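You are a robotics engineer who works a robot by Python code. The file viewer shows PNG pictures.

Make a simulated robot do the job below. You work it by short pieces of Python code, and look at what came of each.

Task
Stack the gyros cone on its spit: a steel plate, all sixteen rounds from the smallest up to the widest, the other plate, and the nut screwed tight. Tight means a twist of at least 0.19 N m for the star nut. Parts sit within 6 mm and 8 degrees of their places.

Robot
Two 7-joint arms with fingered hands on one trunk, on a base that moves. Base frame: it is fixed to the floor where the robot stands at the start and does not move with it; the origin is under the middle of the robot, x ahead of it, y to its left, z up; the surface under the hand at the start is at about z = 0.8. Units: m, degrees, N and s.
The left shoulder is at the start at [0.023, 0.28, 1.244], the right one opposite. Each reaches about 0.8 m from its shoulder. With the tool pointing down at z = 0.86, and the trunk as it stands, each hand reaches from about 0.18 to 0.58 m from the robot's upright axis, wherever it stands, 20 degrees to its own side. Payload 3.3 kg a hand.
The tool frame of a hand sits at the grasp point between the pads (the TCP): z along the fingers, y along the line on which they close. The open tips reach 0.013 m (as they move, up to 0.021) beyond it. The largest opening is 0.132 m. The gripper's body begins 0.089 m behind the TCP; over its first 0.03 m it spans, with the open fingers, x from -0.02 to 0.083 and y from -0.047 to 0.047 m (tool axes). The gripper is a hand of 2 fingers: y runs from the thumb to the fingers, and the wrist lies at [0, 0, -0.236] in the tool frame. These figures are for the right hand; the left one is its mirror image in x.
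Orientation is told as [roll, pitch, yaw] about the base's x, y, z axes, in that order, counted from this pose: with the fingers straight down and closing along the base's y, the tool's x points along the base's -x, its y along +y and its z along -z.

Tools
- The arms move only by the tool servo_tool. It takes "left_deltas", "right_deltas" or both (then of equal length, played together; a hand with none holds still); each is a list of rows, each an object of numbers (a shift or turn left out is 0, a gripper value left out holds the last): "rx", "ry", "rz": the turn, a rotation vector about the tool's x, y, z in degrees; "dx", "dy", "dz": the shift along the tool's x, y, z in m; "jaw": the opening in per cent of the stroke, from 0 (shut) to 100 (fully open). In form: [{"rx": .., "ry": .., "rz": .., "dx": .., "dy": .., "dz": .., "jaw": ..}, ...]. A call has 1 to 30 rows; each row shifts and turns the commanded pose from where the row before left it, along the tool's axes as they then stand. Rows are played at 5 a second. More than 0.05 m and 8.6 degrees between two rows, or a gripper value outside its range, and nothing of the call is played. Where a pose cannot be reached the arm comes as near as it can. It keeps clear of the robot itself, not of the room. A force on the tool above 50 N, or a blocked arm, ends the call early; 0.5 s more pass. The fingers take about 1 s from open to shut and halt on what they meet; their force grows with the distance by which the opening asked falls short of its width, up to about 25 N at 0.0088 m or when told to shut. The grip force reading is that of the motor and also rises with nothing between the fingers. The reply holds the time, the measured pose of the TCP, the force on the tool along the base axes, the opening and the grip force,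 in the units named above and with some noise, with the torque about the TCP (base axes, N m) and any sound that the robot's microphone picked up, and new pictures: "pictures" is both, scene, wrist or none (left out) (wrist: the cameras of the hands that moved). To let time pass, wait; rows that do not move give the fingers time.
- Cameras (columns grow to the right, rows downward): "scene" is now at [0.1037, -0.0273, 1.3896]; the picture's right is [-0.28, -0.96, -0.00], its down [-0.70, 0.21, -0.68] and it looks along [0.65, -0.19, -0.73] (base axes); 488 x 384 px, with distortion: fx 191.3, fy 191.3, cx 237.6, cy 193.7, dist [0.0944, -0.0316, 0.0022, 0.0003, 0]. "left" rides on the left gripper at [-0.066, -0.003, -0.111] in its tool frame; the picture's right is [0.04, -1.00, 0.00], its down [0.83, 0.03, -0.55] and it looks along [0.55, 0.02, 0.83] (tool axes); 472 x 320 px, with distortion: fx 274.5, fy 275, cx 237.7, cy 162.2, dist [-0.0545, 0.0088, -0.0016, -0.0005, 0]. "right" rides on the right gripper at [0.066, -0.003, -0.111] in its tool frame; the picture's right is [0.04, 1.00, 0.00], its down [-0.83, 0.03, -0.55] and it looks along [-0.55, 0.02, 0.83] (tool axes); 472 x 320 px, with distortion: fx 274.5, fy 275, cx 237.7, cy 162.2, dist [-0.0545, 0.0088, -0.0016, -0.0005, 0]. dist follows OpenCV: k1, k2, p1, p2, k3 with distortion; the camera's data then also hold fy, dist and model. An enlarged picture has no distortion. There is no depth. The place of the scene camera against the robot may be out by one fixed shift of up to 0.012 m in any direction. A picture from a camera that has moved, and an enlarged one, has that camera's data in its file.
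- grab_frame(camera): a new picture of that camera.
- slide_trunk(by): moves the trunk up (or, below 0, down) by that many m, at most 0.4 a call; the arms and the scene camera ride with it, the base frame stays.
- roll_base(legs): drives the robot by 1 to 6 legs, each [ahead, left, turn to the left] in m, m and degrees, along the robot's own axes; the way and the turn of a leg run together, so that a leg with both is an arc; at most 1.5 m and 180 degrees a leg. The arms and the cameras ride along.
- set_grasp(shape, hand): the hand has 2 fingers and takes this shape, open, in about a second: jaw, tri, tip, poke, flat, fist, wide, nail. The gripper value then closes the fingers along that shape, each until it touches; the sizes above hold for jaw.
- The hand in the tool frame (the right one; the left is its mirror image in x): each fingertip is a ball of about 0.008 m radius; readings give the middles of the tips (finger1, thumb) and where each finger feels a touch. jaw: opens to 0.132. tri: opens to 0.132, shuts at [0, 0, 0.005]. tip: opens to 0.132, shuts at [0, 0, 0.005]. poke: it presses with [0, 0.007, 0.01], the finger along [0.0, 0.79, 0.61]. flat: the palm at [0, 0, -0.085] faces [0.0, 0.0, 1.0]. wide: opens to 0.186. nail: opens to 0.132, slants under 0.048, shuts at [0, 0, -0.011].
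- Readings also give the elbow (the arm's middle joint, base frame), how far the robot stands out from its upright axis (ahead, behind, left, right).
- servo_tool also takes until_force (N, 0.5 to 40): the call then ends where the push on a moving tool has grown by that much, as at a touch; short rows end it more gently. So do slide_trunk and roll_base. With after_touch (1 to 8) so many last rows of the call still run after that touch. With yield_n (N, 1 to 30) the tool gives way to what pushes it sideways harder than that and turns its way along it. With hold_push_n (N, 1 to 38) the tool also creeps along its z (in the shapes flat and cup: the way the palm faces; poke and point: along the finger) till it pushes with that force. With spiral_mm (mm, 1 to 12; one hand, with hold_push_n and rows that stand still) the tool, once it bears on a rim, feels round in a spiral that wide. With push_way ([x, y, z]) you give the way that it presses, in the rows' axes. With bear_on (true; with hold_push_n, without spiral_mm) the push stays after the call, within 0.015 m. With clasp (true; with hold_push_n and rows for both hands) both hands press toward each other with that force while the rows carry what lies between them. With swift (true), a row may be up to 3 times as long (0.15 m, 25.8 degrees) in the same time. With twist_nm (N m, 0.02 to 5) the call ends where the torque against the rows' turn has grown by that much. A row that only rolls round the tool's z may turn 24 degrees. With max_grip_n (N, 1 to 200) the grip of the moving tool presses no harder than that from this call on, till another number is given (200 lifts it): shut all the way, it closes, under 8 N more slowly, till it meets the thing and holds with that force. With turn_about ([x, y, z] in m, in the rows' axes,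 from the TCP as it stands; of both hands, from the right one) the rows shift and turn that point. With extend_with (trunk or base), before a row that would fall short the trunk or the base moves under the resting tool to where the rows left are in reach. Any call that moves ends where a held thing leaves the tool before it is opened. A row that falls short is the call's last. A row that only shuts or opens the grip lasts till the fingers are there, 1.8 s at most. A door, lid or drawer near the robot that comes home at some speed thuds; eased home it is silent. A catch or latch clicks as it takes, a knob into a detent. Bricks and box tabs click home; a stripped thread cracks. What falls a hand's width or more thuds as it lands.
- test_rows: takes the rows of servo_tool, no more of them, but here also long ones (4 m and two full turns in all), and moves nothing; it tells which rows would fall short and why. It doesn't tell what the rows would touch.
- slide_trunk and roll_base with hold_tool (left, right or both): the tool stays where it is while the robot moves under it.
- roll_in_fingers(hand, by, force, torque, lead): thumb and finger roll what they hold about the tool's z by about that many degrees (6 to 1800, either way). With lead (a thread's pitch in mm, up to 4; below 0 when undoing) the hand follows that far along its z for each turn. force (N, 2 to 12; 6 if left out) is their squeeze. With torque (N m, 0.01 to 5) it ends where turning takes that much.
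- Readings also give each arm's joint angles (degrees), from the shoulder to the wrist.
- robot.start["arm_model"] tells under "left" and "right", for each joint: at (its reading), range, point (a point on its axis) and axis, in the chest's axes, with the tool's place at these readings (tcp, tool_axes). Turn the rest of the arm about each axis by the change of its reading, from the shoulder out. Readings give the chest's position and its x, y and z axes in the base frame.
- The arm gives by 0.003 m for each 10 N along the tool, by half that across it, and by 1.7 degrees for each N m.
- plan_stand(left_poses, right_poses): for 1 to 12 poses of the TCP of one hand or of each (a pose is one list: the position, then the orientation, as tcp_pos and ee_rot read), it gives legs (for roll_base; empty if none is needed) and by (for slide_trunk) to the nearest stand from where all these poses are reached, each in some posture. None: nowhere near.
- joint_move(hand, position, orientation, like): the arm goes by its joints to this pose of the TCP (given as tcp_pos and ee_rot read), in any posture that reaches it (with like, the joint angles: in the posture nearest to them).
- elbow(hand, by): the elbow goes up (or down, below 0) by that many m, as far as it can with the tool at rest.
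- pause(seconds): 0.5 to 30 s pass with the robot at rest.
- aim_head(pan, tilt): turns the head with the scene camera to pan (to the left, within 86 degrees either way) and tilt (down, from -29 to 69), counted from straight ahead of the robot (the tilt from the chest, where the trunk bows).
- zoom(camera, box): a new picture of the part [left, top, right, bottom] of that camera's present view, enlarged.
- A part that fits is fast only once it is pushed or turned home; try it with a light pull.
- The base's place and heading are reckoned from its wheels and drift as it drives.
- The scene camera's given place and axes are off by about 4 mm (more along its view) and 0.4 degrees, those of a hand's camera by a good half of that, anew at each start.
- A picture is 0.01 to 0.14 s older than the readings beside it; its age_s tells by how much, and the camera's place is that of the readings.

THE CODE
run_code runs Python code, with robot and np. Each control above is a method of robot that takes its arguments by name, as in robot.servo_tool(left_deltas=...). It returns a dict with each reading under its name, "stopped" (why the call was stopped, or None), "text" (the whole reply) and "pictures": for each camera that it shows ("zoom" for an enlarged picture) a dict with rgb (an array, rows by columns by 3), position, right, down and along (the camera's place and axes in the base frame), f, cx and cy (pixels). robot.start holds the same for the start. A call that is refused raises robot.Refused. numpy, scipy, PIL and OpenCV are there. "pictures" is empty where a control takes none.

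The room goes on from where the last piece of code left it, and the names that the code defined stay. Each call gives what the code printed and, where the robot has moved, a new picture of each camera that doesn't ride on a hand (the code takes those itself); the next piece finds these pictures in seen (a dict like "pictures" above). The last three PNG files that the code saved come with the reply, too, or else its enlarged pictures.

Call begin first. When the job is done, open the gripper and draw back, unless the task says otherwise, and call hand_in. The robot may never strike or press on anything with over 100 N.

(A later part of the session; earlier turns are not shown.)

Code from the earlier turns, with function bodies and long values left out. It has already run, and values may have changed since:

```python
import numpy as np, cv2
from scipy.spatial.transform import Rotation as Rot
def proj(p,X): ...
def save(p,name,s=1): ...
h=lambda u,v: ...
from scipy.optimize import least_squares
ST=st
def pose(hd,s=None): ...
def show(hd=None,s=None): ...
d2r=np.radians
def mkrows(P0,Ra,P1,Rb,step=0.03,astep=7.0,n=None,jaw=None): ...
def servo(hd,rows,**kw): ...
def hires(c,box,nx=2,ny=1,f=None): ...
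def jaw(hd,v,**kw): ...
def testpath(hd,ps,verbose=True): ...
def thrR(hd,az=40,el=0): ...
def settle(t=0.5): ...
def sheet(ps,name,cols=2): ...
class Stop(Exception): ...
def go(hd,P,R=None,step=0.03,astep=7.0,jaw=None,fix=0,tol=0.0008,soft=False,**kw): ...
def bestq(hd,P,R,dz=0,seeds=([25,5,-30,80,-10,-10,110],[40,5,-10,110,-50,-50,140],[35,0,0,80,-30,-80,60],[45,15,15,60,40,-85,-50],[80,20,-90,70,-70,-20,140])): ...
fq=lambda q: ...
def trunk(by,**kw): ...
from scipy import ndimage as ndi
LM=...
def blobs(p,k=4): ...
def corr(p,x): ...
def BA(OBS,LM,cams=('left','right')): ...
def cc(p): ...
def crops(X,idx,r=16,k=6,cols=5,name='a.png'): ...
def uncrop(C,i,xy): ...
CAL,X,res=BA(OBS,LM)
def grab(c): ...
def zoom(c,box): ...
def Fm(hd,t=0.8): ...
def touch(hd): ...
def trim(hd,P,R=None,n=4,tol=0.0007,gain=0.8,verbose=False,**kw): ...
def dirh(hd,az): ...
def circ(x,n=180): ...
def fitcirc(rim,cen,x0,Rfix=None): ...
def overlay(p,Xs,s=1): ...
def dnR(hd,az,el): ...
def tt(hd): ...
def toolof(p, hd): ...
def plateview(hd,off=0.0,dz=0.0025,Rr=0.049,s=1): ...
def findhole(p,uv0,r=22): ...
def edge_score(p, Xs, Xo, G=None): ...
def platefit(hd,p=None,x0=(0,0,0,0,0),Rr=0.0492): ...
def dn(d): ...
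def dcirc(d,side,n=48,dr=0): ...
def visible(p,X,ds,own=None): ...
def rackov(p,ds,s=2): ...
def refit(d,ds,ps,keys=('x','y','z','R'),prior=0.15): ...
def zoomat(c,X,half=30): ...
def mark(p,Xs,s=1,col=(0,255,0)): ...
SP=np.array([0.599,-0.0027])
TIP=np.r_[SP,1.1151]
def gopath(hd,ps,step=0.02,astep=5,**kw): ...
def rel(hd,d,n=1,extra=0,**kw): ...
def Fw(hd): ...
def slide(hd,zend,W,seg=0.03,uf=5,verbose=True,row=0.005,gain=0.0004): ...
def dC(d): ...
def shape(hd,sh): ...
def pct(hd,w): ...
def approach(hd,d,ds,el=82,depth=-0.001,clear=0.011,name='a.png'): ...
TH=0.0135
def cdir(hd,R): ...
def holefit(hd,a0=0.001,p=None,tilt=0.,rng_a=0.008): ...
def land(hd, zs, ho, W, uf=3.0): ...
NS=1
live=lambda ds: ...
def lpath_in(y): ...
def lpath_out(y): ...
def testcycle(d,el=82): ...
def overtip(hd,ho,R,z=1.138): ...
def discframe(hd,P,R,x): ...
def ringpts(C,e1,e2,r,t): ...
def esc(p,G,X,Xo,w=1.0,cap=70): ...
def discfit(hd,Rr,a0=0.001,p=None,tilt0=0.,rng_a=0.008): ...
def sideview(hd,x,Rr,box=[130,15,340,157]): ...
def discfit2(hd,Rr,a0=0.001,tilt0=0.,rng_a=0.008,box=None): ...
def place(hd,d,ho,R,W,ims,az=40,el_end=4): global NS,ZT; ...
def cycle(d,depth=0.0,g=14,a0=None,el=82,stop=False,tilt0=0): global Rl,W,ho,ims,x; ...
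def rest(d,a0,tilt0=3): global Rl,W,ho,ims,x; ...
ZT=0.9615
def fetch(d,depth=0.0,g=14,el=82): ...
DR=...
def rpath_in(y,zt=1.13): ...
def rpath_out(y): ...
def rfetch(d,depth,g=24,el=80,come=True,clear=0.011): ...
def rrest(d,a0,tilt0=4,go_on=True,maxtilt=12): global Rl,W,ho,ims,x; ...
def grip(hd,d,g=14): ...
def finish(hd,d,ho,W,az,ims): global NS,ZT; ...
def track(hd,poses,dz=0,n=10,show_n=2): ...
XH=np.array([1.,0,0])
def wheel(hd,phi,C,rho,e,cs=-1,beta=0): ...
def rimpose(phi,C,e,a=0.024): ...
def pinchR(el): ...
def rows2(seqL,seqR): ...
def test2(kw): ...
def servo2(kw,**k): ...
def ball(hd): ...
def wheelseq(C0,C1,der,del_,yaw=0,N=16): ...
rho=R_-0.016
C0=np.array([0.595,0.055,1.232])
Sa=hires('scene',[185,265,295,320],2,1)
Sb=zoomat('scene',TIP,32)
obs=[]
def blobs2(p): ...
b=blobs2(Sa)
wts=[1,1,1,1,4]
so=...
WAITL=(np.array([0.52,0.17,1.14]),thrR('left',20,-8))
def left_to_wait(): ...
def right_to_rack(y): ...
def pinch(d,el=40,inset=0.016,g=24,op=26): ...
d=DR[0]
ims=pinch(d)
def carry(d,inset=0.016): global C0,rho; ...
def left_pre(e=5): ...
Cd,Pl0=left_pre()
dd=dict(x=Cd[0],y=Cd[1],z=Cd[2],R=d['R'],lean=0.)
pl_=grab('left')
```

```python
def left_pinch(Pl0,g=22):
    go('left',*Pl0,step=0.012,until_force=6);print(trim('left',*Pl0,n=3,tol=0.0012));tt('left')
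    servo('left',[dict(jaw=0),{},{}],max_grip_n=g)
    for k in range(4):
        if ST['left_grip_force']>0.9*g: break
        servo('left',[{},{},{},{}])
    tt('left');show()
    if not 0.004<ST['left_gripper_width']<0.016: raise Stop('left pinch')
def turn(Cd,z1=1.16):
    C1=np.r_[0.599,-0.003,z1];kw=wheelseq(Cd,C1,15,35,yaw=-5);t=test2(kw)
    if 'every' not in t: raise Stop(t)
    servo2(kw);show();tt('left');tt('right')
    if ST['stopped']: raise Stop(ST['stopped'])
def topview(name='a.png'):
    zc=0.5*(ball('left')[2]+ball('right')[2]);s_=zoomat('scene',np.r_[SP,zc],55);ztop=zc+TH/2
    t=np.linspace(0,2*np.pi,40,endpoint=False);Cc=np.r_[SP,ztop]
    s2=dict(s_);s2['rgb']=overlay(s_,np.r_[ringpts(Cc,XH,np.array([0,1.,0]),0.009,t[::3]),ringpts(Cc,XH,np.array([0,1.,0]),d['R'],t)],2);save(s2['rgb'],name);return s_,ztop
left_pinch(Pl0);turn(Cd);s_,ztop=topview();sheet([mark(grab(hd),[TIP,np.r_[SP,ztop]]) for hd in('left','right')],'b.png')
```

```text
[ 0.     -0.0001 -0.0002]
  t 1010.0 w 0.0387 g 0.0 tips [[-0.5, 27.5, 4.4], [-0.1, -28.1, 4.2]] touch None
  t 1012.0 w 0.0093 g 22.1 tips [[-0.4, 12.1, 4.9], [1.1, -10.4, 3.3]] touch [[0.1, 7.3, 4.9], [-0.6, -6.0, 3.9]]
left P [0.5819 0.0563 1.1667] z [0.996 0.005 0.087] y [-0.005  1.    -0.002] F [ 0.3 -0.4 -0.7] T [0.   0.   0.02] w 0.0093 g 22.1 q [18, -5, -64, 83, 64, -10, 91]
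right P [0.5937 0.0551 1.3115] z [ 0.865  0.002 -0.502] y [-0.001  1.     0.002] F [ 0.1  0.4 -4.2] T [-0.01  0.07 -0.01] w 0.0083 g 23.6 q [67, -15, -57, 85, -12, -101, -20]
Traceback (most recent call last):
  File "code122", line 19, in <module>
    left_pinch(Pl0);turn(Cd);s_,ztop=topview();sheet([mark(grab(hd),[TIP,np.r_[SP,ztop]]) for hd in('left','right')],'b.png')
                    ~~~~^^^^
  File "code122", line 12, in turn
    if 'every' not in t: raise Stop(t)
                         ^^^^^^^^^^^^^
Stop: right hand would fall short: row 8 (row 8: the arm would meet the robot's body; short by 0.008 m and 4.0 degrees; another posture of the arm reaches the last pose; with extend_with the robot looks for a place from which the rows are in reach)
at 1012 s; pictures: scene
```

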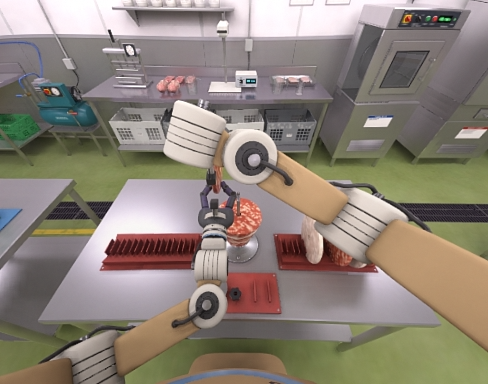

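```python
def wheelseq(C0,C1,der,del_,yaw=0,N=16,pc=2,ps=1):
    seq={'left':[],'right':[]}
    for i in range(1,N+1):
        s_=i/N;Q=Rot.from_euler('z',yaw*s_**2,degrees=True).as_matrix()@Rot.from_euler('x',90*s_,degrees=True).as_matrix();Cc=C0+(C1-C0)*np.array([s_**2,s_**pc,s_**2])
        for hd,de in(('left',del_*s_),('right',der*s_**ps)):
            P,R=pose(hd);B=P+0.005*R[:,2];c=cdir(hd,R);ax=np.cross(R[:,2],c)
            R2=Q@Rot.from_rotvec(ax*d2r(de)).as_matrix()@R;B2=Cc+Q@(B-C0);seq[hd].append((B2-0.005*R2[:,2],R2))
    return rows2(seq['left'],seq['right'])
def turn(Cd,z1=1.16):
    C1=np.r_[0.599,-0.003,z1]
    for pc,ps,der in((1.2,2,15),(1,2,15),(1,3,12),(0.8,2,15),(1.5,3,10),(2,1,10)):
        kw=wheelseq(Cd,C1,der,35,yaw=-5,pc=pc,ps=ps);t=test2(kw);print(pc,ps,der,t[:110])
        if 'every' in t: break
    else: raise Stop('no path')
    servo2(kw);show();tt('left');tt('right')
    if ST['stopped']: raise Stop(ST['stopped'])
turn(Cd);s_,ztop=topview();sheet([mark(grab(hd),[TIP,np.r_[SP,ztop]]) for hd in('left','right')],'b.png')
```

```text
1.2 2 15 right hand would fall short: row 10 (row 10: the arm would meet the robot's body; short by 0.007 m and 3.0 deg
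1 2 15 right hand would fall short: row 9 (row 9: the arm would meet the robot's body; short by 0.006 m and 2.0 degre
1 3 12 every row is in reach
left P [0.5876 0.0696 1.1575] z [ 0.706 -0.708  0.005] y [-0.007  0.     1.   ] F [ 0.4 -5.4 -0.1] T [0.02 0.04 0.09] w 0.0091 g 21.7 q [49, 38, -89, 93, 27, -2, 56]
right P [ 0.5872 -0.081   1.1576] z [0.798 0.603 0.005] y [-0.002 -0.006  1.   ] F [ 0.1  5.5 -1.6] T [ 0.01  0.01 -0.08] w 0.0083 g 23.8 q [7, -2, -1, 98, -37, -12, 8]
  t 1015.8 w 0.0091 g 21.7 tips [[-0.4, 12.1, 4.9], [1.1, -10.4, 3.3]] touch [[-0.3, 6.5, 5.2], [0.1, -6.3, 3.9]]
  t 1015.8 w 0.0083 g 23.8 tips [[0.4, 12.3, 4.7], [0.2, -11.7, 4.0]] touch [[0.5, 7.9, 5.4], [-0.3, -5.4, 3.8]]
at 1016 s; pictures: scene, a.png, b.png
```

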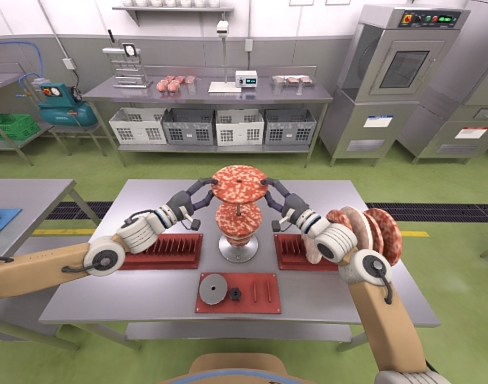

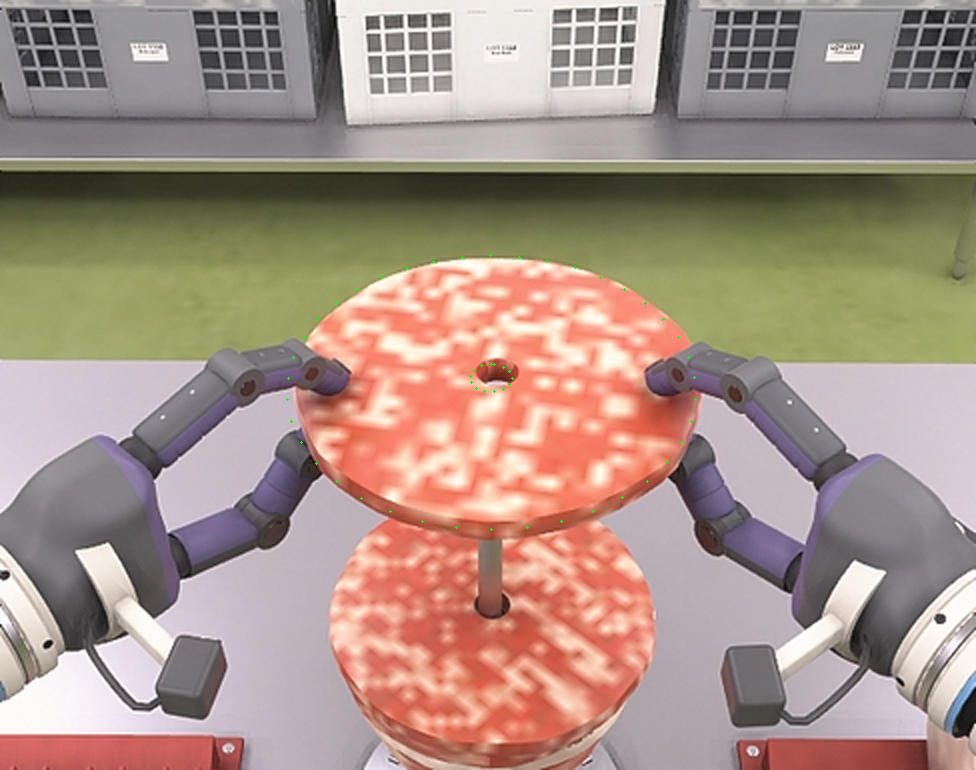

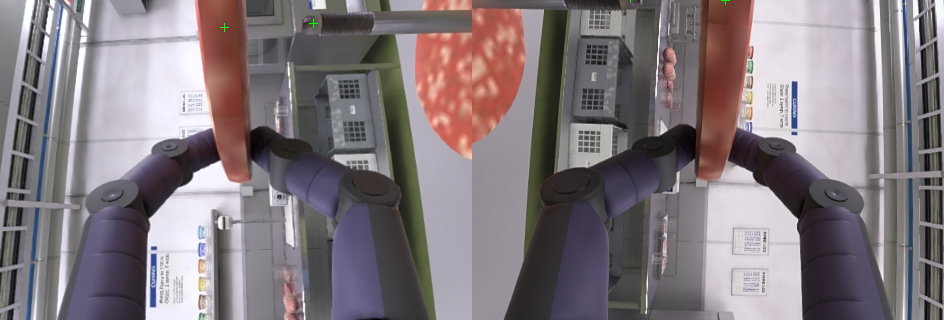

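```python
def both(dv,n=1,dl=(0,0,0),dr=(0,0,0),extra=0,**k):
    kw={}
    for hd,e in(('left',dl),('right',dr)):
        P,R=pose(hd);kw[hd+'_deltas']=mkrows(P,R,P+np.array(dv,float)+e,R,n=n)+[{}]*extra
    return servo2(kw,**k)
def zmid(): return 0.5*(ball('left')[2]+ball('right')[2])
def Fsum(): return Fw('left')+Fw('right')
def findhole2(s_,ztop,rr=0.014):
    G=cv2.GaussianBlur(s_['rgb'].astype(np.float32),(0,0),0.7);t=np.linspace(0,2*np.pi,36,endpoint=False);Y=np.array([0,1.,0])
    f=lambda a,b:esc(s_,G,ringpts(np.r_[SP+[a,b],ztop],XH,Y,0.009,t),ringpts(np.r_[SP+[a,b],ztop],XH,Y,0.011,t),1.2,90)
    g=np.arange(-rr,rr+1e-4,0.001);v,a,b=max((f(a,b),a,b) for a in g for b in g);v,a,b=max((f(a+i,b+j),a+i,b+j) for i in(-.0005,0,.0005) for j in(-.0005,0,.0005))
    print('hole off',round(a,4),round(b,4),'score',round(v,2));return np.array([a,b]),overlay(s_,ringpts(np.r_[SP+[a,b],ztop],XH,Y,0.009,t[::2]))
def centre(z=1.137):
    ims=[]
    for k in range(3):
        zc=zmid();s_=zoomat('scene',np.r_[SP,zc],45);off,im=findhole2(s_,zc+TH/2);ims.append(im)
        if np.linalg.norm(off)<0.002 and abs(zc-z)<0.004: break
        F=(Fw('left')-Fw('right'))/2;F[2]=0
        both(np.r_[-off,z-zc],n=max(1,int(abs(z-zc)/0.012)+1),dl=F*0.0002,dr=-F*0.0002,extra=1)
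    return ims
def thread2(W):
    goal=ZT+0.041
    for it in range(12):
        zc=zmid();F=Fsum()+[0,0,W]
        if zc<goal+0.0015: return 'end'
        lat=np.clip(np.where(np.abs(F[:2])>1.5,F[:2],0)*0.0003,-0.002,0.002);dz=min(0.04,zc-goal)
        both(np.r_[lat,-dz],n=int(np.ceil(dz/0.005)),until_force=4.5);F=Fsum()+[0,0,W];print(round(zmid(),4),F.round(1),(ST['stopped'] or '')[:50])
        if F[2]>W+1.0 or(ST['stopped'] and 'left the' in ST['stopped']): return 'blocked'
    return 'many'
W=3.45;ims=centre();r=thread2(W);print(r,zmid(),ZT);ims.append(zoomat('scene',np.r_[SP,zmid()],45));ims+=[grab('left')];sheet(ims[-4:],'a.png');show()
```

```text
hole off 0.004 -0.0025 score 8.56
hole off -0.0 -0.0 score 8.45
1.0974 [ 0.3 -1.5  0.9] 
1.0581 [ 0.8 -2.7  1. ] 
1.0425 [ 2.2 -2.7  2. ] 
end 1.0425218163586831 1.002
left P [0.584  0.0738 1.0432] z [ 0.707 -0.707  0.007] y [-0.007  0.002  1.   ] F [ 1.2 -2.5  0.2] T [0.   0.04 0.03] w 0.0094 g 22.3 q [37, 25, -89, 64, 35, 17, 58]
right P [ 0.5819 -0.0766  1.0418] z [0.797 0.605 0.002] y [-0.    -0.002  1.   ] F [ 1.  -0.2 -1.7] T [ 0.02  0.   -0.02] w 0.0084 g 24.2 q [8, 0, -4, 71, -34, 10, -6]
at 1023 s; pictures: scene, a.png
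```

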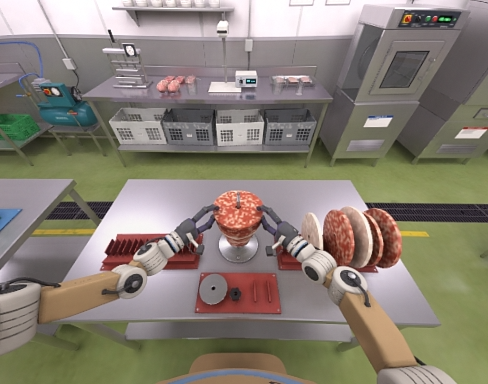

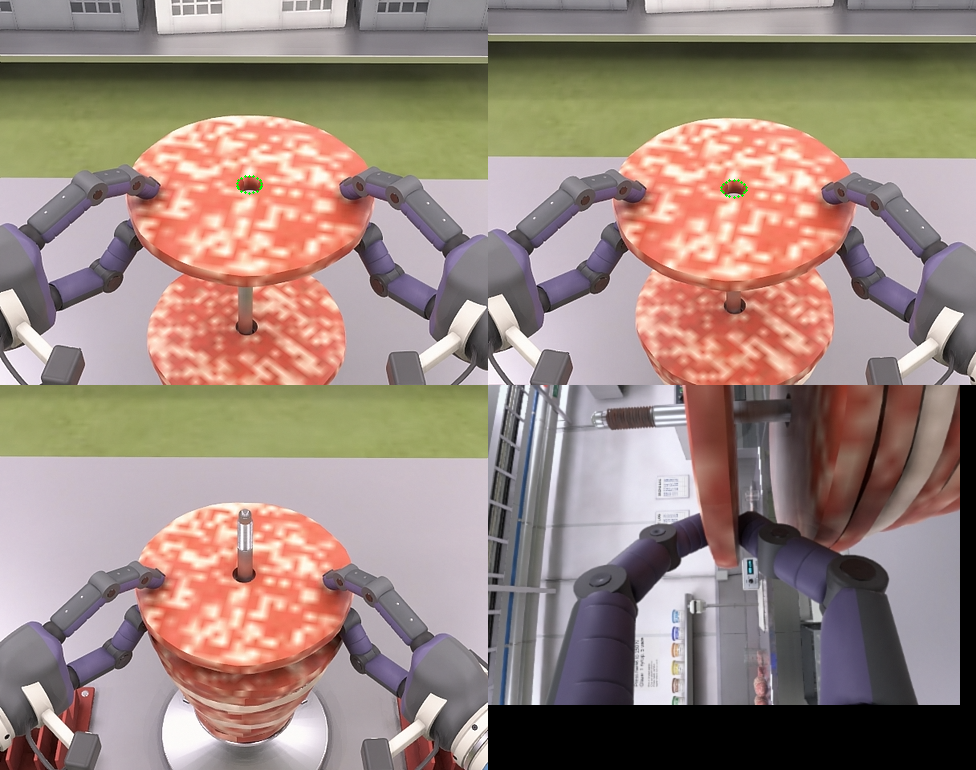

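```python
def release2():
    global ZT,NS
    servo2({'left_deltas':[dict(jaw=13.5)],'right_deltas':[dict(jaw=13.5)]},max_grip_n=200);print(Fsum().round(1),ST['left_gripper_width'],ST['right_gripper_width'])
    out={}
    for hd in('left','right'):
        P,R=pose(hd);rad=np.r_[ball(hd)[:2]-SP,0];rad/=np.linalg.norm(rad);v=rad-0.5*R[:,2]*[1,1,0];out[hd]=v/(v@rad)
    for dr_,dz,n in((0.008,0.0,3),(0.008,-0.005,3),(0.010,-0.002,4),(0.02,0,3)):
        both([0,0,dz],n=n,dl=dr_*out['left'],dr=dr_*out['right']);print(Fw('left').round(1),Fw('right').round(1),(ST['stopped'] or '')[:60],[l for l in ST['text'].split('\n') if 'sound' in l.lower() or 'thud' in l])
    servo2({'left_deltas':[dict(jaw=30)],'right_deltas':[dict(jaw=26)]});ZT+=TH;NS+=1
release2();settle()
sheet([zoomat('scene',np.r_[SP,ZT],45),grab('left'),grab('right')],'a.png');show();print(NS,ZT)
```

```text
[ 0.4 -2.3 -3.1] 0.0172 0.0174
[-0.5 -0.9 -1.1] [-0.5  1.1 -2. ]  []
[-0.2  0.3 -0.4] [-0.9  0.9 -1.2]  []
[-0.8  0.   0.9] [ 0.8 -1.3 -1.5]  []
[-0.  -0.5 -0.1] [-0.7 -0.9  0.6]  []
left P [0.5675 0.1155 1.037 ] z [ 0.708 -0.706  0.007] y [-0.009  0.001  1.   ] F [0.3 0.9 0.6] T [ 0.01  0.03 -0.03] w 0.0394 g 0.1 q [35, 32, -88, 68, 36, 20, 58]
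right P [ 0.5638 -0.1178  1.0356] z [0.797 0.605 0.002] y [-0.    -0.002  1.   ] F [-0.4  0.5 -0.2] T [ 0.01  0.05 -0.01] w 0.0346 g 0.2 q [4, 5, -2, 74, -37, 12, -3]
11 1.0155
at 1031 s; pictures: scene, a.png
```

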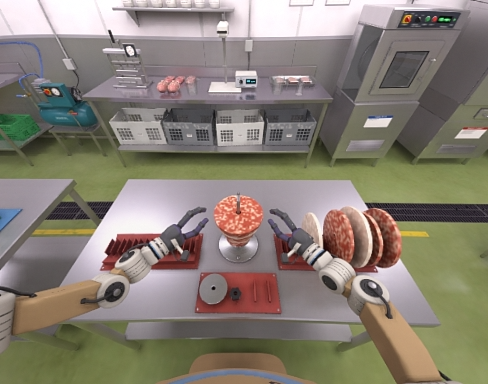

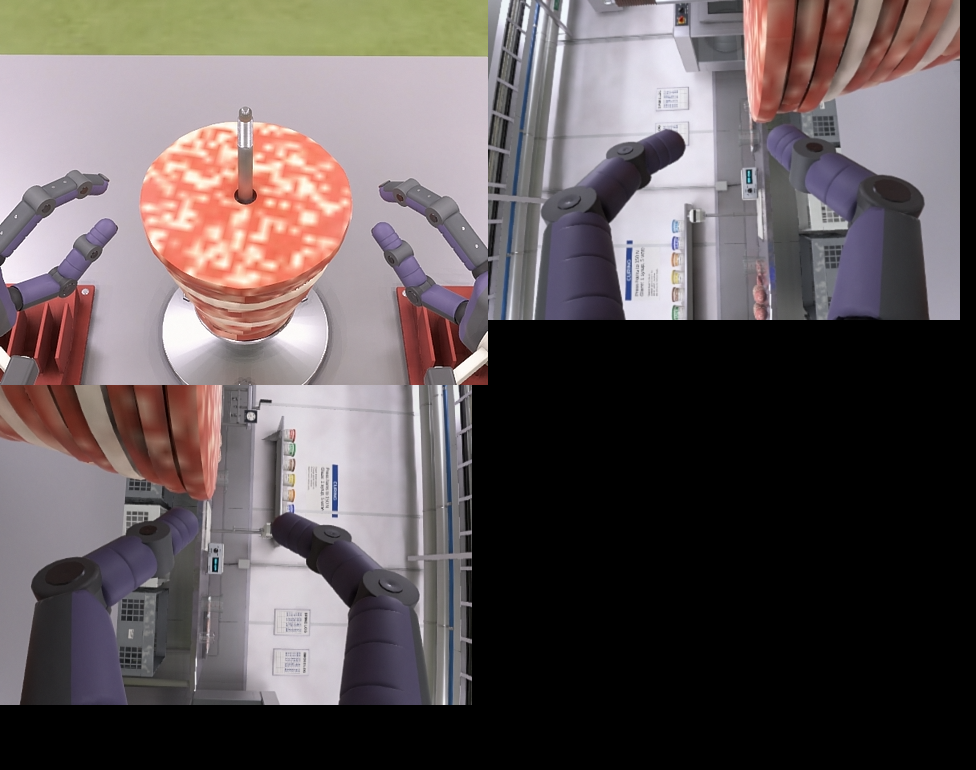

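```python
import inspect
show()
print(DR, NS, ZT)
```

```text
left P [0.5675 0.1155 1.037 ] z [ 0.708 -0.706  0.007] y [-0.009  0.001  1.   ] F [0.3 0.9 0.6] T [ 0.01  0.03 -0.03] w 0.0394 g 0.1 q [35, 32, -88, 68, 36, 20, 58]
right P [ 0.5638 -0.1178  1.0356] z [0.797 0.605 0.002] y [-0.    -0.002  1.   ] F [-0.4  0.5 -0.2] T [ 0.01  0.05 -0.01] w 0.0346 g 0.2 q [4, 5, -2, 74, -37, 12, -3]
[{'x': 0.569, 'y': -0.1885, 'R': 0.088, 'lean': 0.0, 'z': 0.903452, 'gone': True}, {'x': 0.5697000000000001, 'y': -0.237, 'R': 0.08, 'lean': 0.0, 'z': 0.89332, 'gone': True}, {'x': 0.5673999999999999, 'y': -0.28049999999999997, 'R': 0.092, 'lean': 0.0, 'z': 0.907768}, {'x': 0.5695999999999998, 'y': -0.3285, 'R': 0.084, 'lean': 0.0, 'z': 0.8976360000000001, 'gone': True}, {'x': 0.5668000000000001, 'y': -0.3735, 'R': 0.1, 'lean': 0.0, 'z': 0.9149}, {'x': 0.5665000000000001, 'y': -0.419, 'R': 0.108, 'lean': 0.0, 'z': 0.924532}, {'x': 0.5667, 'y': -0.4655, 'R': 0.096, 'lean': 0.0, 'z': 0.9105840000000001}, {'x': 0.5659000000000001, 'y': -0.5115000000000002, 'R': 0.104, 'lean': 0.0, 'z': 0.9202159999999999}] 11 1.0155
at 1031 s; pictures: none, as the robot has not moved
```

```python
both([0,0,0.05],n=3,dl=[-0.01,0.015,0],dr=[-0.01,-0.015,0]);print(ST['stopped'])
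d=DR[2]
left_to_wait();right_to_rack(d['y']);show()
p=grab('right');save(rackov(p,live(DR),2),'a.png')
save(zoomat('scene',np.r_[SP,0.98],110)['rgb'],'b.png')
```

```text
None
left P [0.5221 0.168  1.1404] z [ 0.93  -0.341  0.137] y [0.344 0.939 0.002] F [-0.4  0.  -0.6] T [ 0.01 -0.03  0.04] w 0.0394 g 0.1 q [18, 39, -77, 106, 55, -4, 119]
right P [ 0.5616 -0.2793  1.1195] z [ 0.768 -0.003 -0.64 ] y [0.003 1.    0.   ] F [-0.   0.2  0.7] T [ 0.01 -0.03  0.  ] w 0.0348 g 0.1 q [28, 32, -18, 117, -74, -69, 14]
at 1040 s; pictures: scene, a.png, b.png
```

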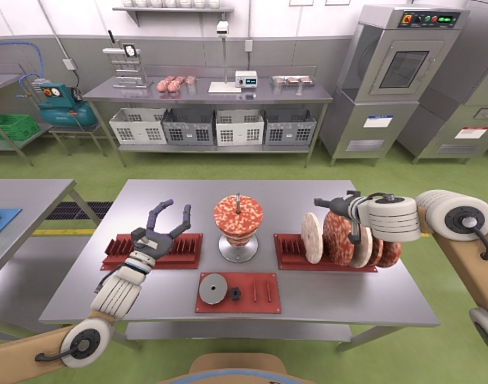

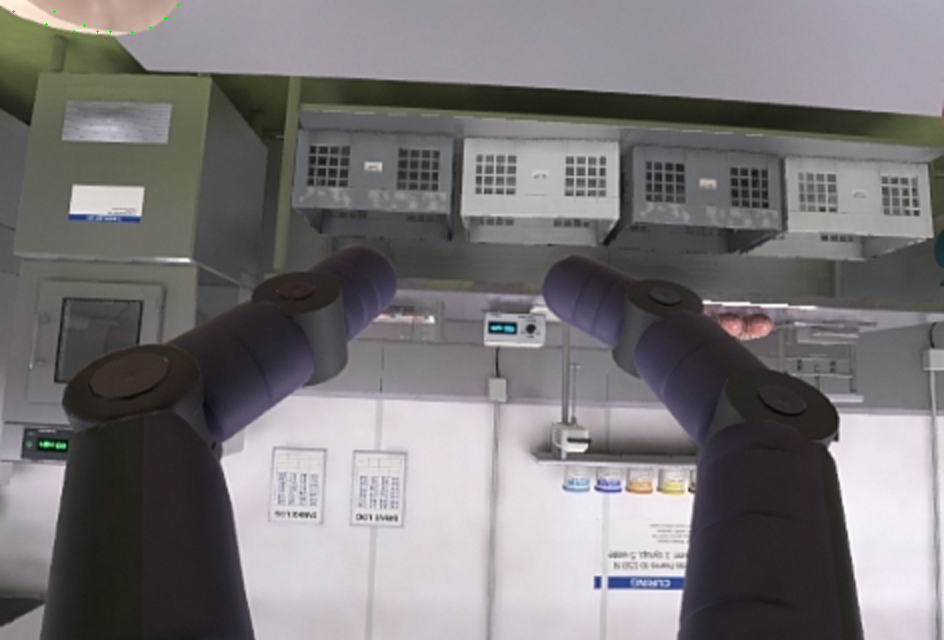

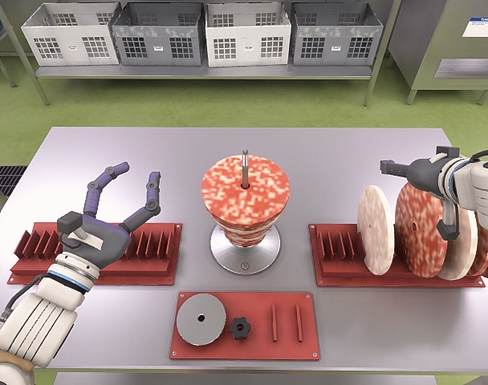

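```python
ims=pinch(d)
sheet([ims[0],ims[1],ims[2]['rgb']],'a.png') if False else None
save(np.hstack([ims[0],ims[1],ims[2]['rgb']]),'a.png')
```

```text
[ 0.0014 -0.001  -0.0012]
  t 1046.6 w 0.0348 g 0.1 tips [[0.2, 25.0, 4.7], [0.2, -25.8, 4.7]] touch None
  t 1048.6 w 0.0102 g 23.4 tips [[-0.1, 11.0, 4.6], [0.2, -12.9, 4.4]] touch [[0.3, 5.8, 4.9], [0.9, -7.0, 3.5]]
right P [ 0.5653 -0.2811  0.9845] z [ 0.766  0.003 -0.643] y [-0.003  1.     0.002] F [0.8 0.8 0.2] T [ 0.01 -0.01 -0.04] w 0.0102 g 23.4 q [21, 41, -52, 100, 2, -51, -29]
at 1049 s; pictures: scene, a.png
```

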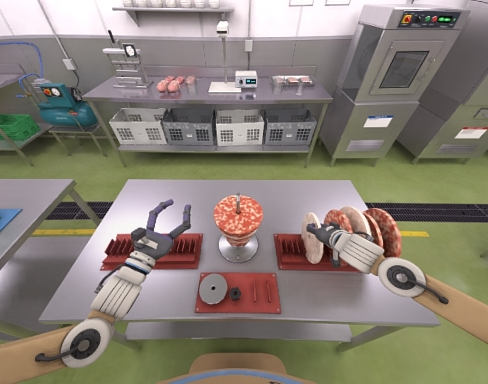

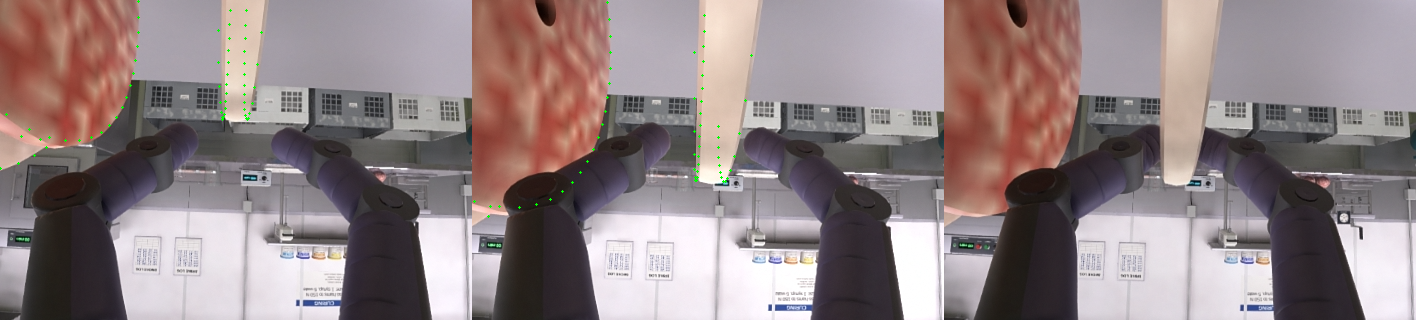

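```python
carry(d)
Cd,Pl0=left_pre();print(Cd)
sheet([grab('left'),grab('right')],'a.png')
```

```text
[-0.1464 -0.3446 -3.05  ]
  t 1051.5 w 0.0102 g 23.5 tips [[-0.1, 11.0, 4.6], [0.2, -12.9, 4.4]] touch [[-0.2, 6.4, 4.7], [0.6, -7.4, 4.1]]
  t 1059.1 w 0.0103 g 23.8 tips [[-0.1, 11.0, 4.6], [0.3, -12.2, 3.6]] touch [[-0.1, 5.6, 4.5], [0.3, -6.5, 4.3]]
right P [0.5912 0.0545 1.3135] z [ 0.865 -0.005 -0.501] y [ 0.004  1.    -0.004] F [ 0.1  0.  -3.6] T [0.02 0.04 0.02] w 0.0103 g 23.8 q [67, -14, -58, 85, -9, -102, -21]
[0.5955 0.0542 1.235 ]
at 1061 s; pictures: scene, a.png
```

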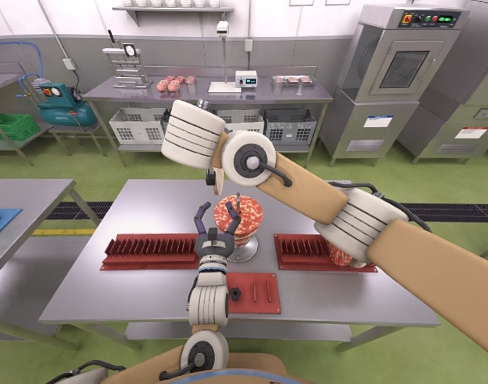

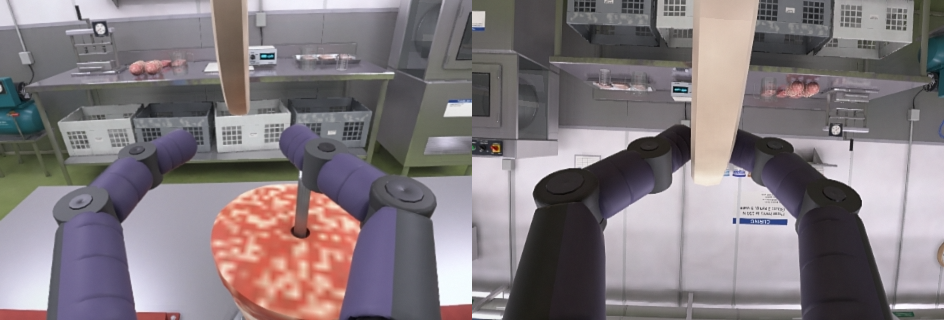

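```python
left_pinch(Pl0)
turn(Cd)
s_,zt=topview('a.png')
```

```text
[-0.0008 -0.0001 -0.0009]
  t 1065.7 w 0.0394 g 0.1 tips [[-0.4, 27.6, 4.9], [0.2, -27.8, 4.9]] touch None
  t 1067.9 w 0.0099 g 22.0 tips [[-0.4, 13.3, 4.7], [-0.2, -11.6, 3.9]] touch [[0.0, 8.0, 3.7], [-0.3, -5.0, 4.2]]
left P [0.5764 0.054  1.1589] z [0.996 0.002 0.087] y [-0.002  1.     0.001] F [ 0.3 -0.6 -0.1] T [0.01 0.01 0.03] w 0.0099 g 22.0 q [18, -5, -64, 83, 64, -9, 92]
right P [0.5911 0.0538 1.3135] z [ 0.864 -0.003 -0.503] y [ 0.003  1.    -0.001] F [-0.1  0.3 -4.3] T [ 0.03  0.03 -0.02] w 0.0096 g 23.8 q [67, -14, -58, 85, -9, -102, -22]
1.2 2 15 right hand would fall short: row 9 (row 9: the arm would meet the robot's body; short by 0.005 m and 2.0 degre
1 2 15 right hand would fall short: row 9 (row 9: the arm would meet the robot's body; short by 0.007 m and 3.0 degre
1 3 12 every row is in reach
left P [0.5895 0.0772 1.1589] z [ 0.706 -0.708 -0.   ] y [-0.002 -0.002  1.   ] F [ 0.2 -0.4 -1.6] T [0.04 0.02 0.12] w 0.0098 g 21.3 q [50, 39, -90, 94, 28, -2, 58]
right P [ 0.5864 -0.0799  1.1578] z [ 0.8  0.6 -0. ] y [0. 0. 1.] F [-0.9  1.8 -1. ] T [ 0.02  0.05 -0.09] w 0.0095 g 23.2 q [7, -5, 3, 98, -40, -14, 5]
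  t 1071.5 w 0.0098 g 21.3 tips [[-0.4, 13.3, 4.7], [-0.2, -11.6, 3.9]] touch [[-0.1, 8.1, 3.7], [0.1, -5.3, 4.1]]
  t 1071.5 w 0.0095 g 23.2 tips [[-0.4, 10.4, 5.5], [0.3, -12.2, 3.6]] touch [[0.0, 6.2, 4.5], [0.5, -7.2, 4.5]]
at 1072 s; pictures: scene, a.png
```

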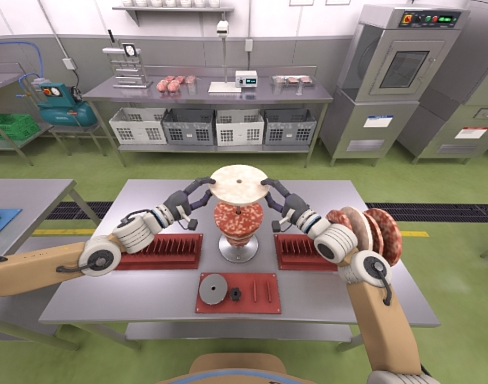

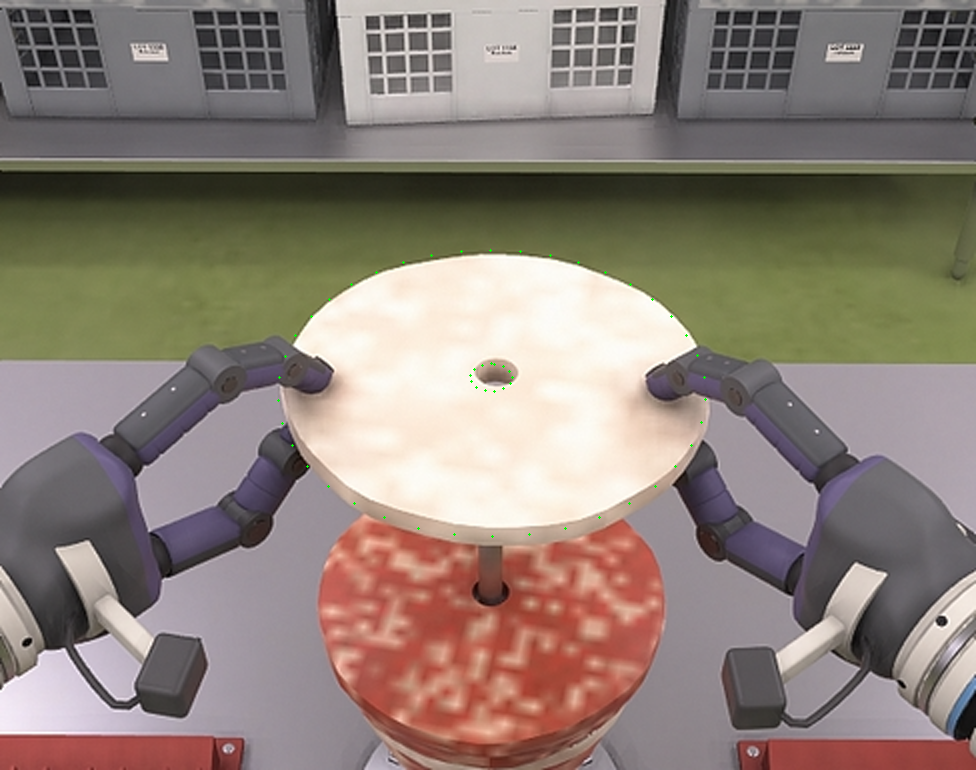

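```python
W=1050*np.pi*d['R']**2*TH*9.81;print(W)
ims=centre();r=thread2(W);print(r);show()
s_,zt=topview('a.png')
```

```text
3.697580198060261
hole off 0.0035 -0.002 score 9.39
hole off 0.0005 -0.0005 score 9.43
1.0982 [1.  0.4 1. ] 
1.058 [ 0.5  0.4 -0.9] 
end
left P [0.5864 0.0801 1.0594] z [ 0.703 -0.711  0.003] y [-0.004  0.001  1.   ] F [ 0.3 -1.7 -2.3] T [0.03 0.02 0.04] w 0.0099 g 21.5 q [40, 28, -91, 70, 35, 13, 59]
right P [ 0.5841 -0.0777  1.0565] z [0.8   0.6   0.002] y [-0.003  0.002  1.   ] F [ 0.2  2.1 -2.3] T [ 0.03 -0.03 -0.02] w 0.0095 g 24.2 q [7, -3, 0, 75, -37, 5, -7]
at 1077 s; pictures: scene, a.png
```

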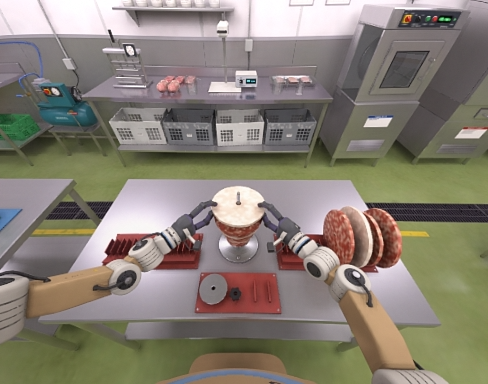

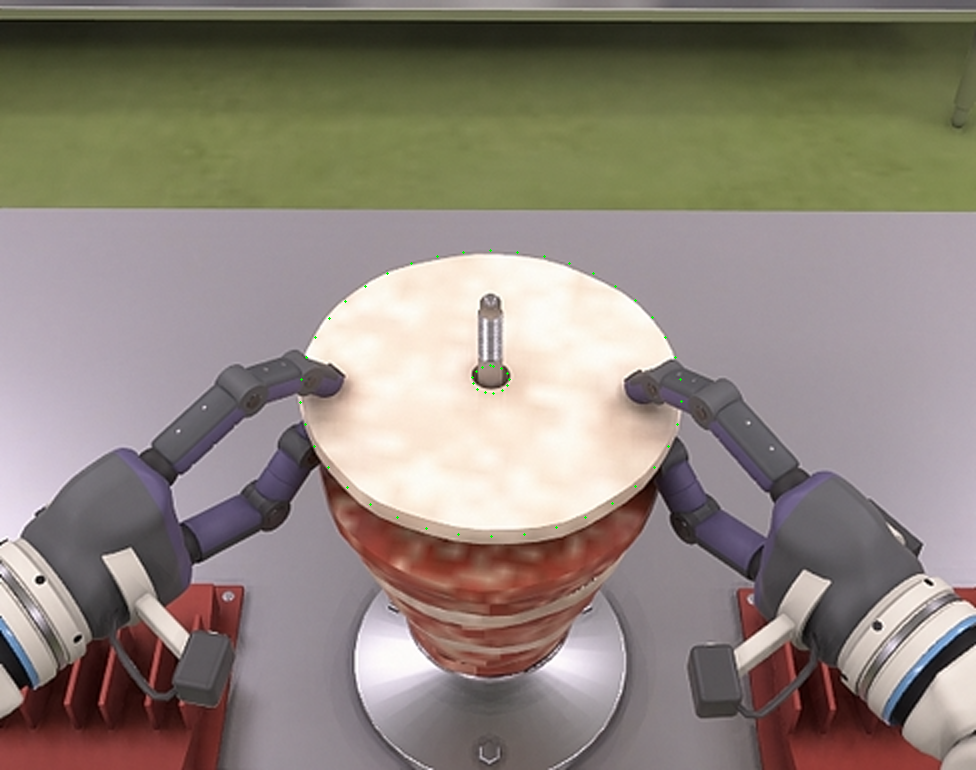

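```python
release2();print(NS,ZT)
def stackview(name='a.png',R=None):
    s_=zoomat('scene',np.r_[SP,ZT],60);t=np.linspace(0,2*np.pi,40,endpoint=False);Cc=np.r_[SP,ZT];Y=np.array([0,1.,0])
    save(overlay(s_,np.r_[ringpts(Cc,XH,Y,0.009,t[::3]),ringpts(Cc,XH,Y,R or d['R'],t)],2),name)
stackview();sheet([grab('left'),grab('right')],'b.png');show()
```

```text
[-1.5 -0.9 -0.8] 0.0167 0.0177
[-0.3 -1.  -2.5] [-0.6  1.4 -2. ]  []
[-0.3  1.7 -1. ] [ 0.7  0.4 -2.3]  []
[0.1 0.2 0.1] [-0.2 -0.4 -1.3]  []
[-0.1 -0.2  0.5] [-0.1  0.4 -0.5]  []
12 1.0290000000000001
left P [0.5703 0.1244 1.0523] z [ 0.703 -0.711  0.003] y [-0.004  0.001  1.   ] F [-0.3  0.1  0. ] T [-0.04 -0.04  0.02] w 0.0393 g 0.1 q [38, 35, -90, 72, 36, 18, 60]
right P [ 0.5668 -0.1226  1.05  ] z [ 0.798  0.603 -0.002] y [0.001 0.001 1.   ] F [ 0.3 -0.8 -0.1] T [0.   0.04 0.01] w 0.0364 g 0.1 q [4, 2, 5, 78, -42, 7, -4]
at 1084 s; pictures: scene, a.png, b.png
```

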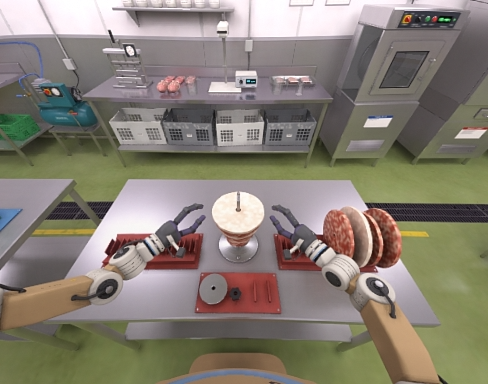

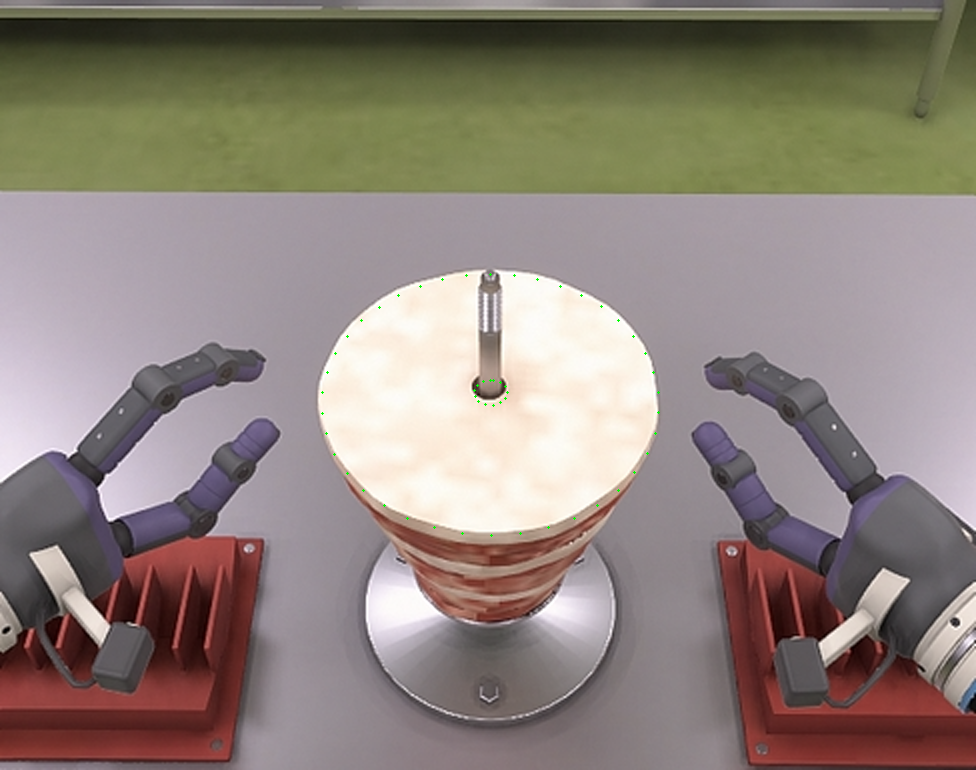

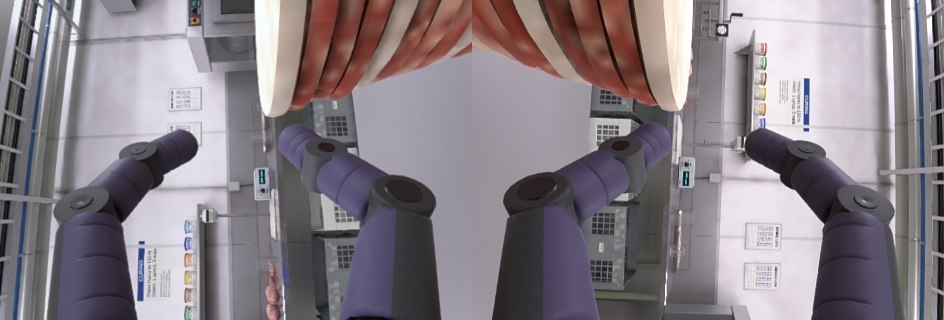

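```python
both([0,0,0.05],n=3,dl=[-0.01,0.015,0],dr=[-0.01,-0.015,0]);print(ST['stopped'])
left_to_wait()
P,R=pose('right');gopath('right',[([0.55,-0.17,1.17],R),([0.56,-0.25,1.14],pinchR(40)),([0.56,-0.40,1.11],pinchR(55))],step=0.035,astep=8);show('right')
for el in (55,65,75):
    Rk=pinchR(el)
    for dd,yn in((DR[5],-0.281),(DR[7],-0.1885)):
        B=dC(dd)+[0,0,dd['R']-0.014];T=B-0.005*Rk[:,2]
        print(el,testpath('right',[(T+[0,0,0.055],Rk),(T,Rk),(T+[0,0,0.11],Rk),(T+[0,0,0.22],Rk),([T[0],-0.35,T[2]+0.22],Rk),([T[0],yn,T[2]+0.22],Rk),([T[0],yn,T[2]+0.1],Rk),([T[0],yn,T[2]],Rk)],False)[:300])
save(rackov(grab('right'),live(DR),2),'a.png')
save(zoomat('scene',[0.568,-0.3,0.88],75)['rgb'],'b.png')
```

```text
None
right P [ 0.5604 -0.4011  1.1103] z [ 0.575  0.003 -0.818] y [-0.003  1.     0.001] F [-0.8 -0.8 -0.7] T [ 0.05 -0.    0.01] w 0.0367 g 0.0 q [61, 62, -57, 103, -67, -30, 26]
55 every row is in reach
55 every row is in reach
65 every row is in reach
65 every row is in reach
75 every row is in reach
75 every row is in reach
at 1094 s; pictures: scene, a.png, b.png
```

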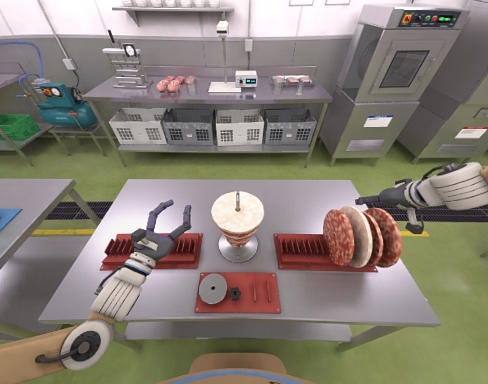

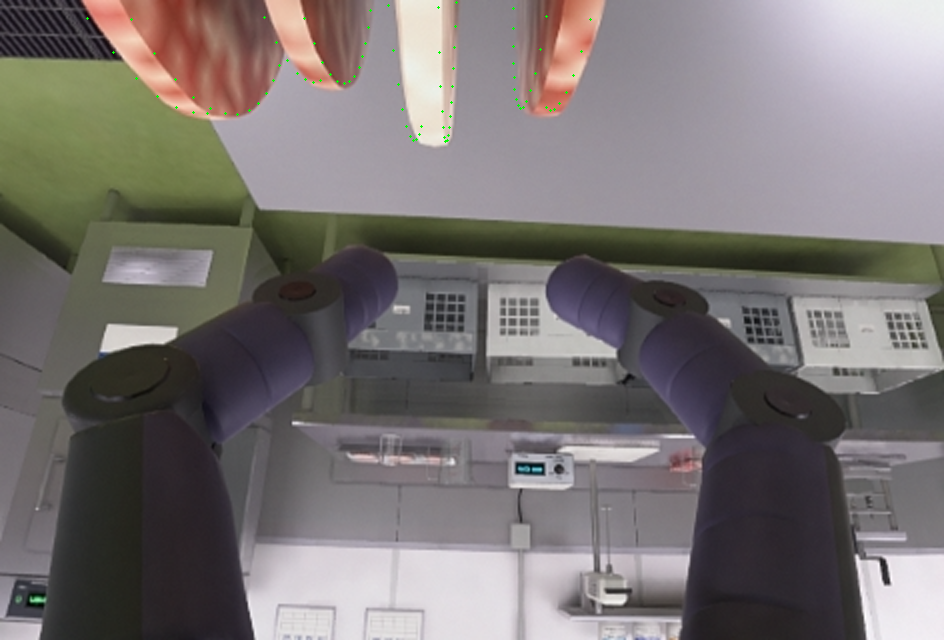

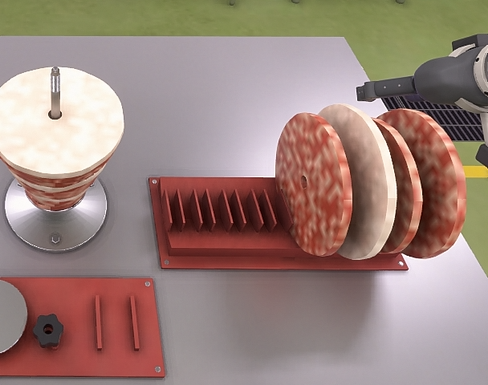

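```python
d=DR[5];d['y']=-0.418
ims=pinch(d,el=70,inset=0.014,op=24)
save(np.hstack([ims[0],ims[1],ims[2]['rgb']]),'a.png')
```

```text
[ 0.     -0.001  -0.0005]
  t 1098.0 w 0.0315 g 0.1 tips [[1.1, 22.5, 5.2], [0.1, -24.1, 5.2]] touch None
  t 1100.5 w 0.0107 g 23.7 tips [[0.6, 13.5, 3.7], [-0.4, -9.9, 4.9]] touch [[0.0, 9.5, 4.5], [-0.2, -4.8, 3.7]]
right P [ 0.565  -0.4181  1.0215] z [ 0.344  0.001 -0.939] y [0.003 1.    0.002] F [ 1.  -0.5 -0.4] T [ 0.   -0.02  0.  ] w 0.0107 g 23.7 q [65, 51, -69, 75, -67, -21, 14]
at 1101 s; pictures: scene, a.png
```

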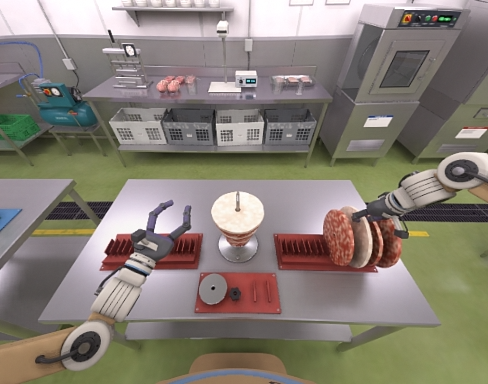

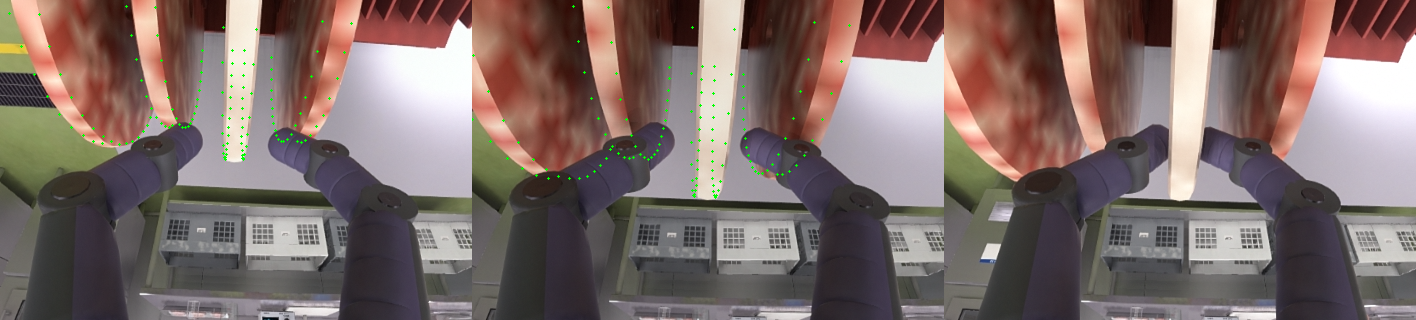

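```python
P0,Rk=pose('right');Rk=pinchR(70);zseat=P0[2]
rel('right',[0,0,0.02],n=4,until_force=14);print(ST['stopped'],Fm('right',0.5));tt('right')
if ST['stopped']: raise Stop('x')
go('right',[0.565,-0.418,zseat+0.07],Rk,step=0.012,until_force=10);print(Fm('right',0.5));tt('right')
go('right',[0.565,-0.418,zseat+0.225],Rk,step=0.025);tt('right')
go('right',[0.565,-0.283,zseat+0.225],Rk,step=0.02);go('right',[0.565,-0.283,zseat+0.06],Rk,step=0.02);settle(1.0);trim('right',[0.565,-0.283,zseat+0.06],Rk,n=3,tol=0.001);tt('right');show('right')
P,_=pose('right');dd=dict(d,y=P[1]+0.002,z=d['z']+P[2]-zseat)
s_=zoomat('scene',dC(dd)-[0,0,0.04],55);save(rackov(s_,[dd],2),'b.png')
save(rackov(grab('right'),[dd],2),'a.png')
```

```text
None [ 0.1056 -0.071  -4.81  ]
  t 1102.5 w 0.0108 g 23.8 tips [[0.6, 13.5, 3.7], [-0.4, -9.9, 4.9]] touch [[-0.3, 8.7, 3.9], [0.7, -5.3, 3.8]]
[-0.4368  0.1487 -4.83  ]
  t 1105.5 w 0.0097 g 23.9 tips [[0.6, 13.5, 3.7], [-0.4, -9.9, 4.9]] touch [[0.1, 8.7, 3.6], [0.0, -5.0, 3.5]]
  t 1107.3 w 0.0096 g 24.5 tips [[0.6, 13.5, 3.7], [-0.4, -9.9, 4.9]] touch [[0.4, 9.2, 5.0], [0.1, -4.9, 4.4]]
  t 1115.0 w 0.0096 g 24.0 tips [[0.6, 13.5, 3.7], [-0.4, -9.9, 4.9]] touch [[-0.4, 9.0, 3.6], [-0.1, -5.7, 3.6]]
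right P [ 0.563  -0.2844  1.0815] z [ 0.349  0.    -0.937] y [-0.005  1.    -0.002] F [ 0.3 -0.3 -4.6] T [-0.05  0.02  0.02] w 0.0096 g 24.0 q [103, 34, -120, 93, -56, -8, 58]
at 1115 s; pictures: scene, b.png, a.png
```

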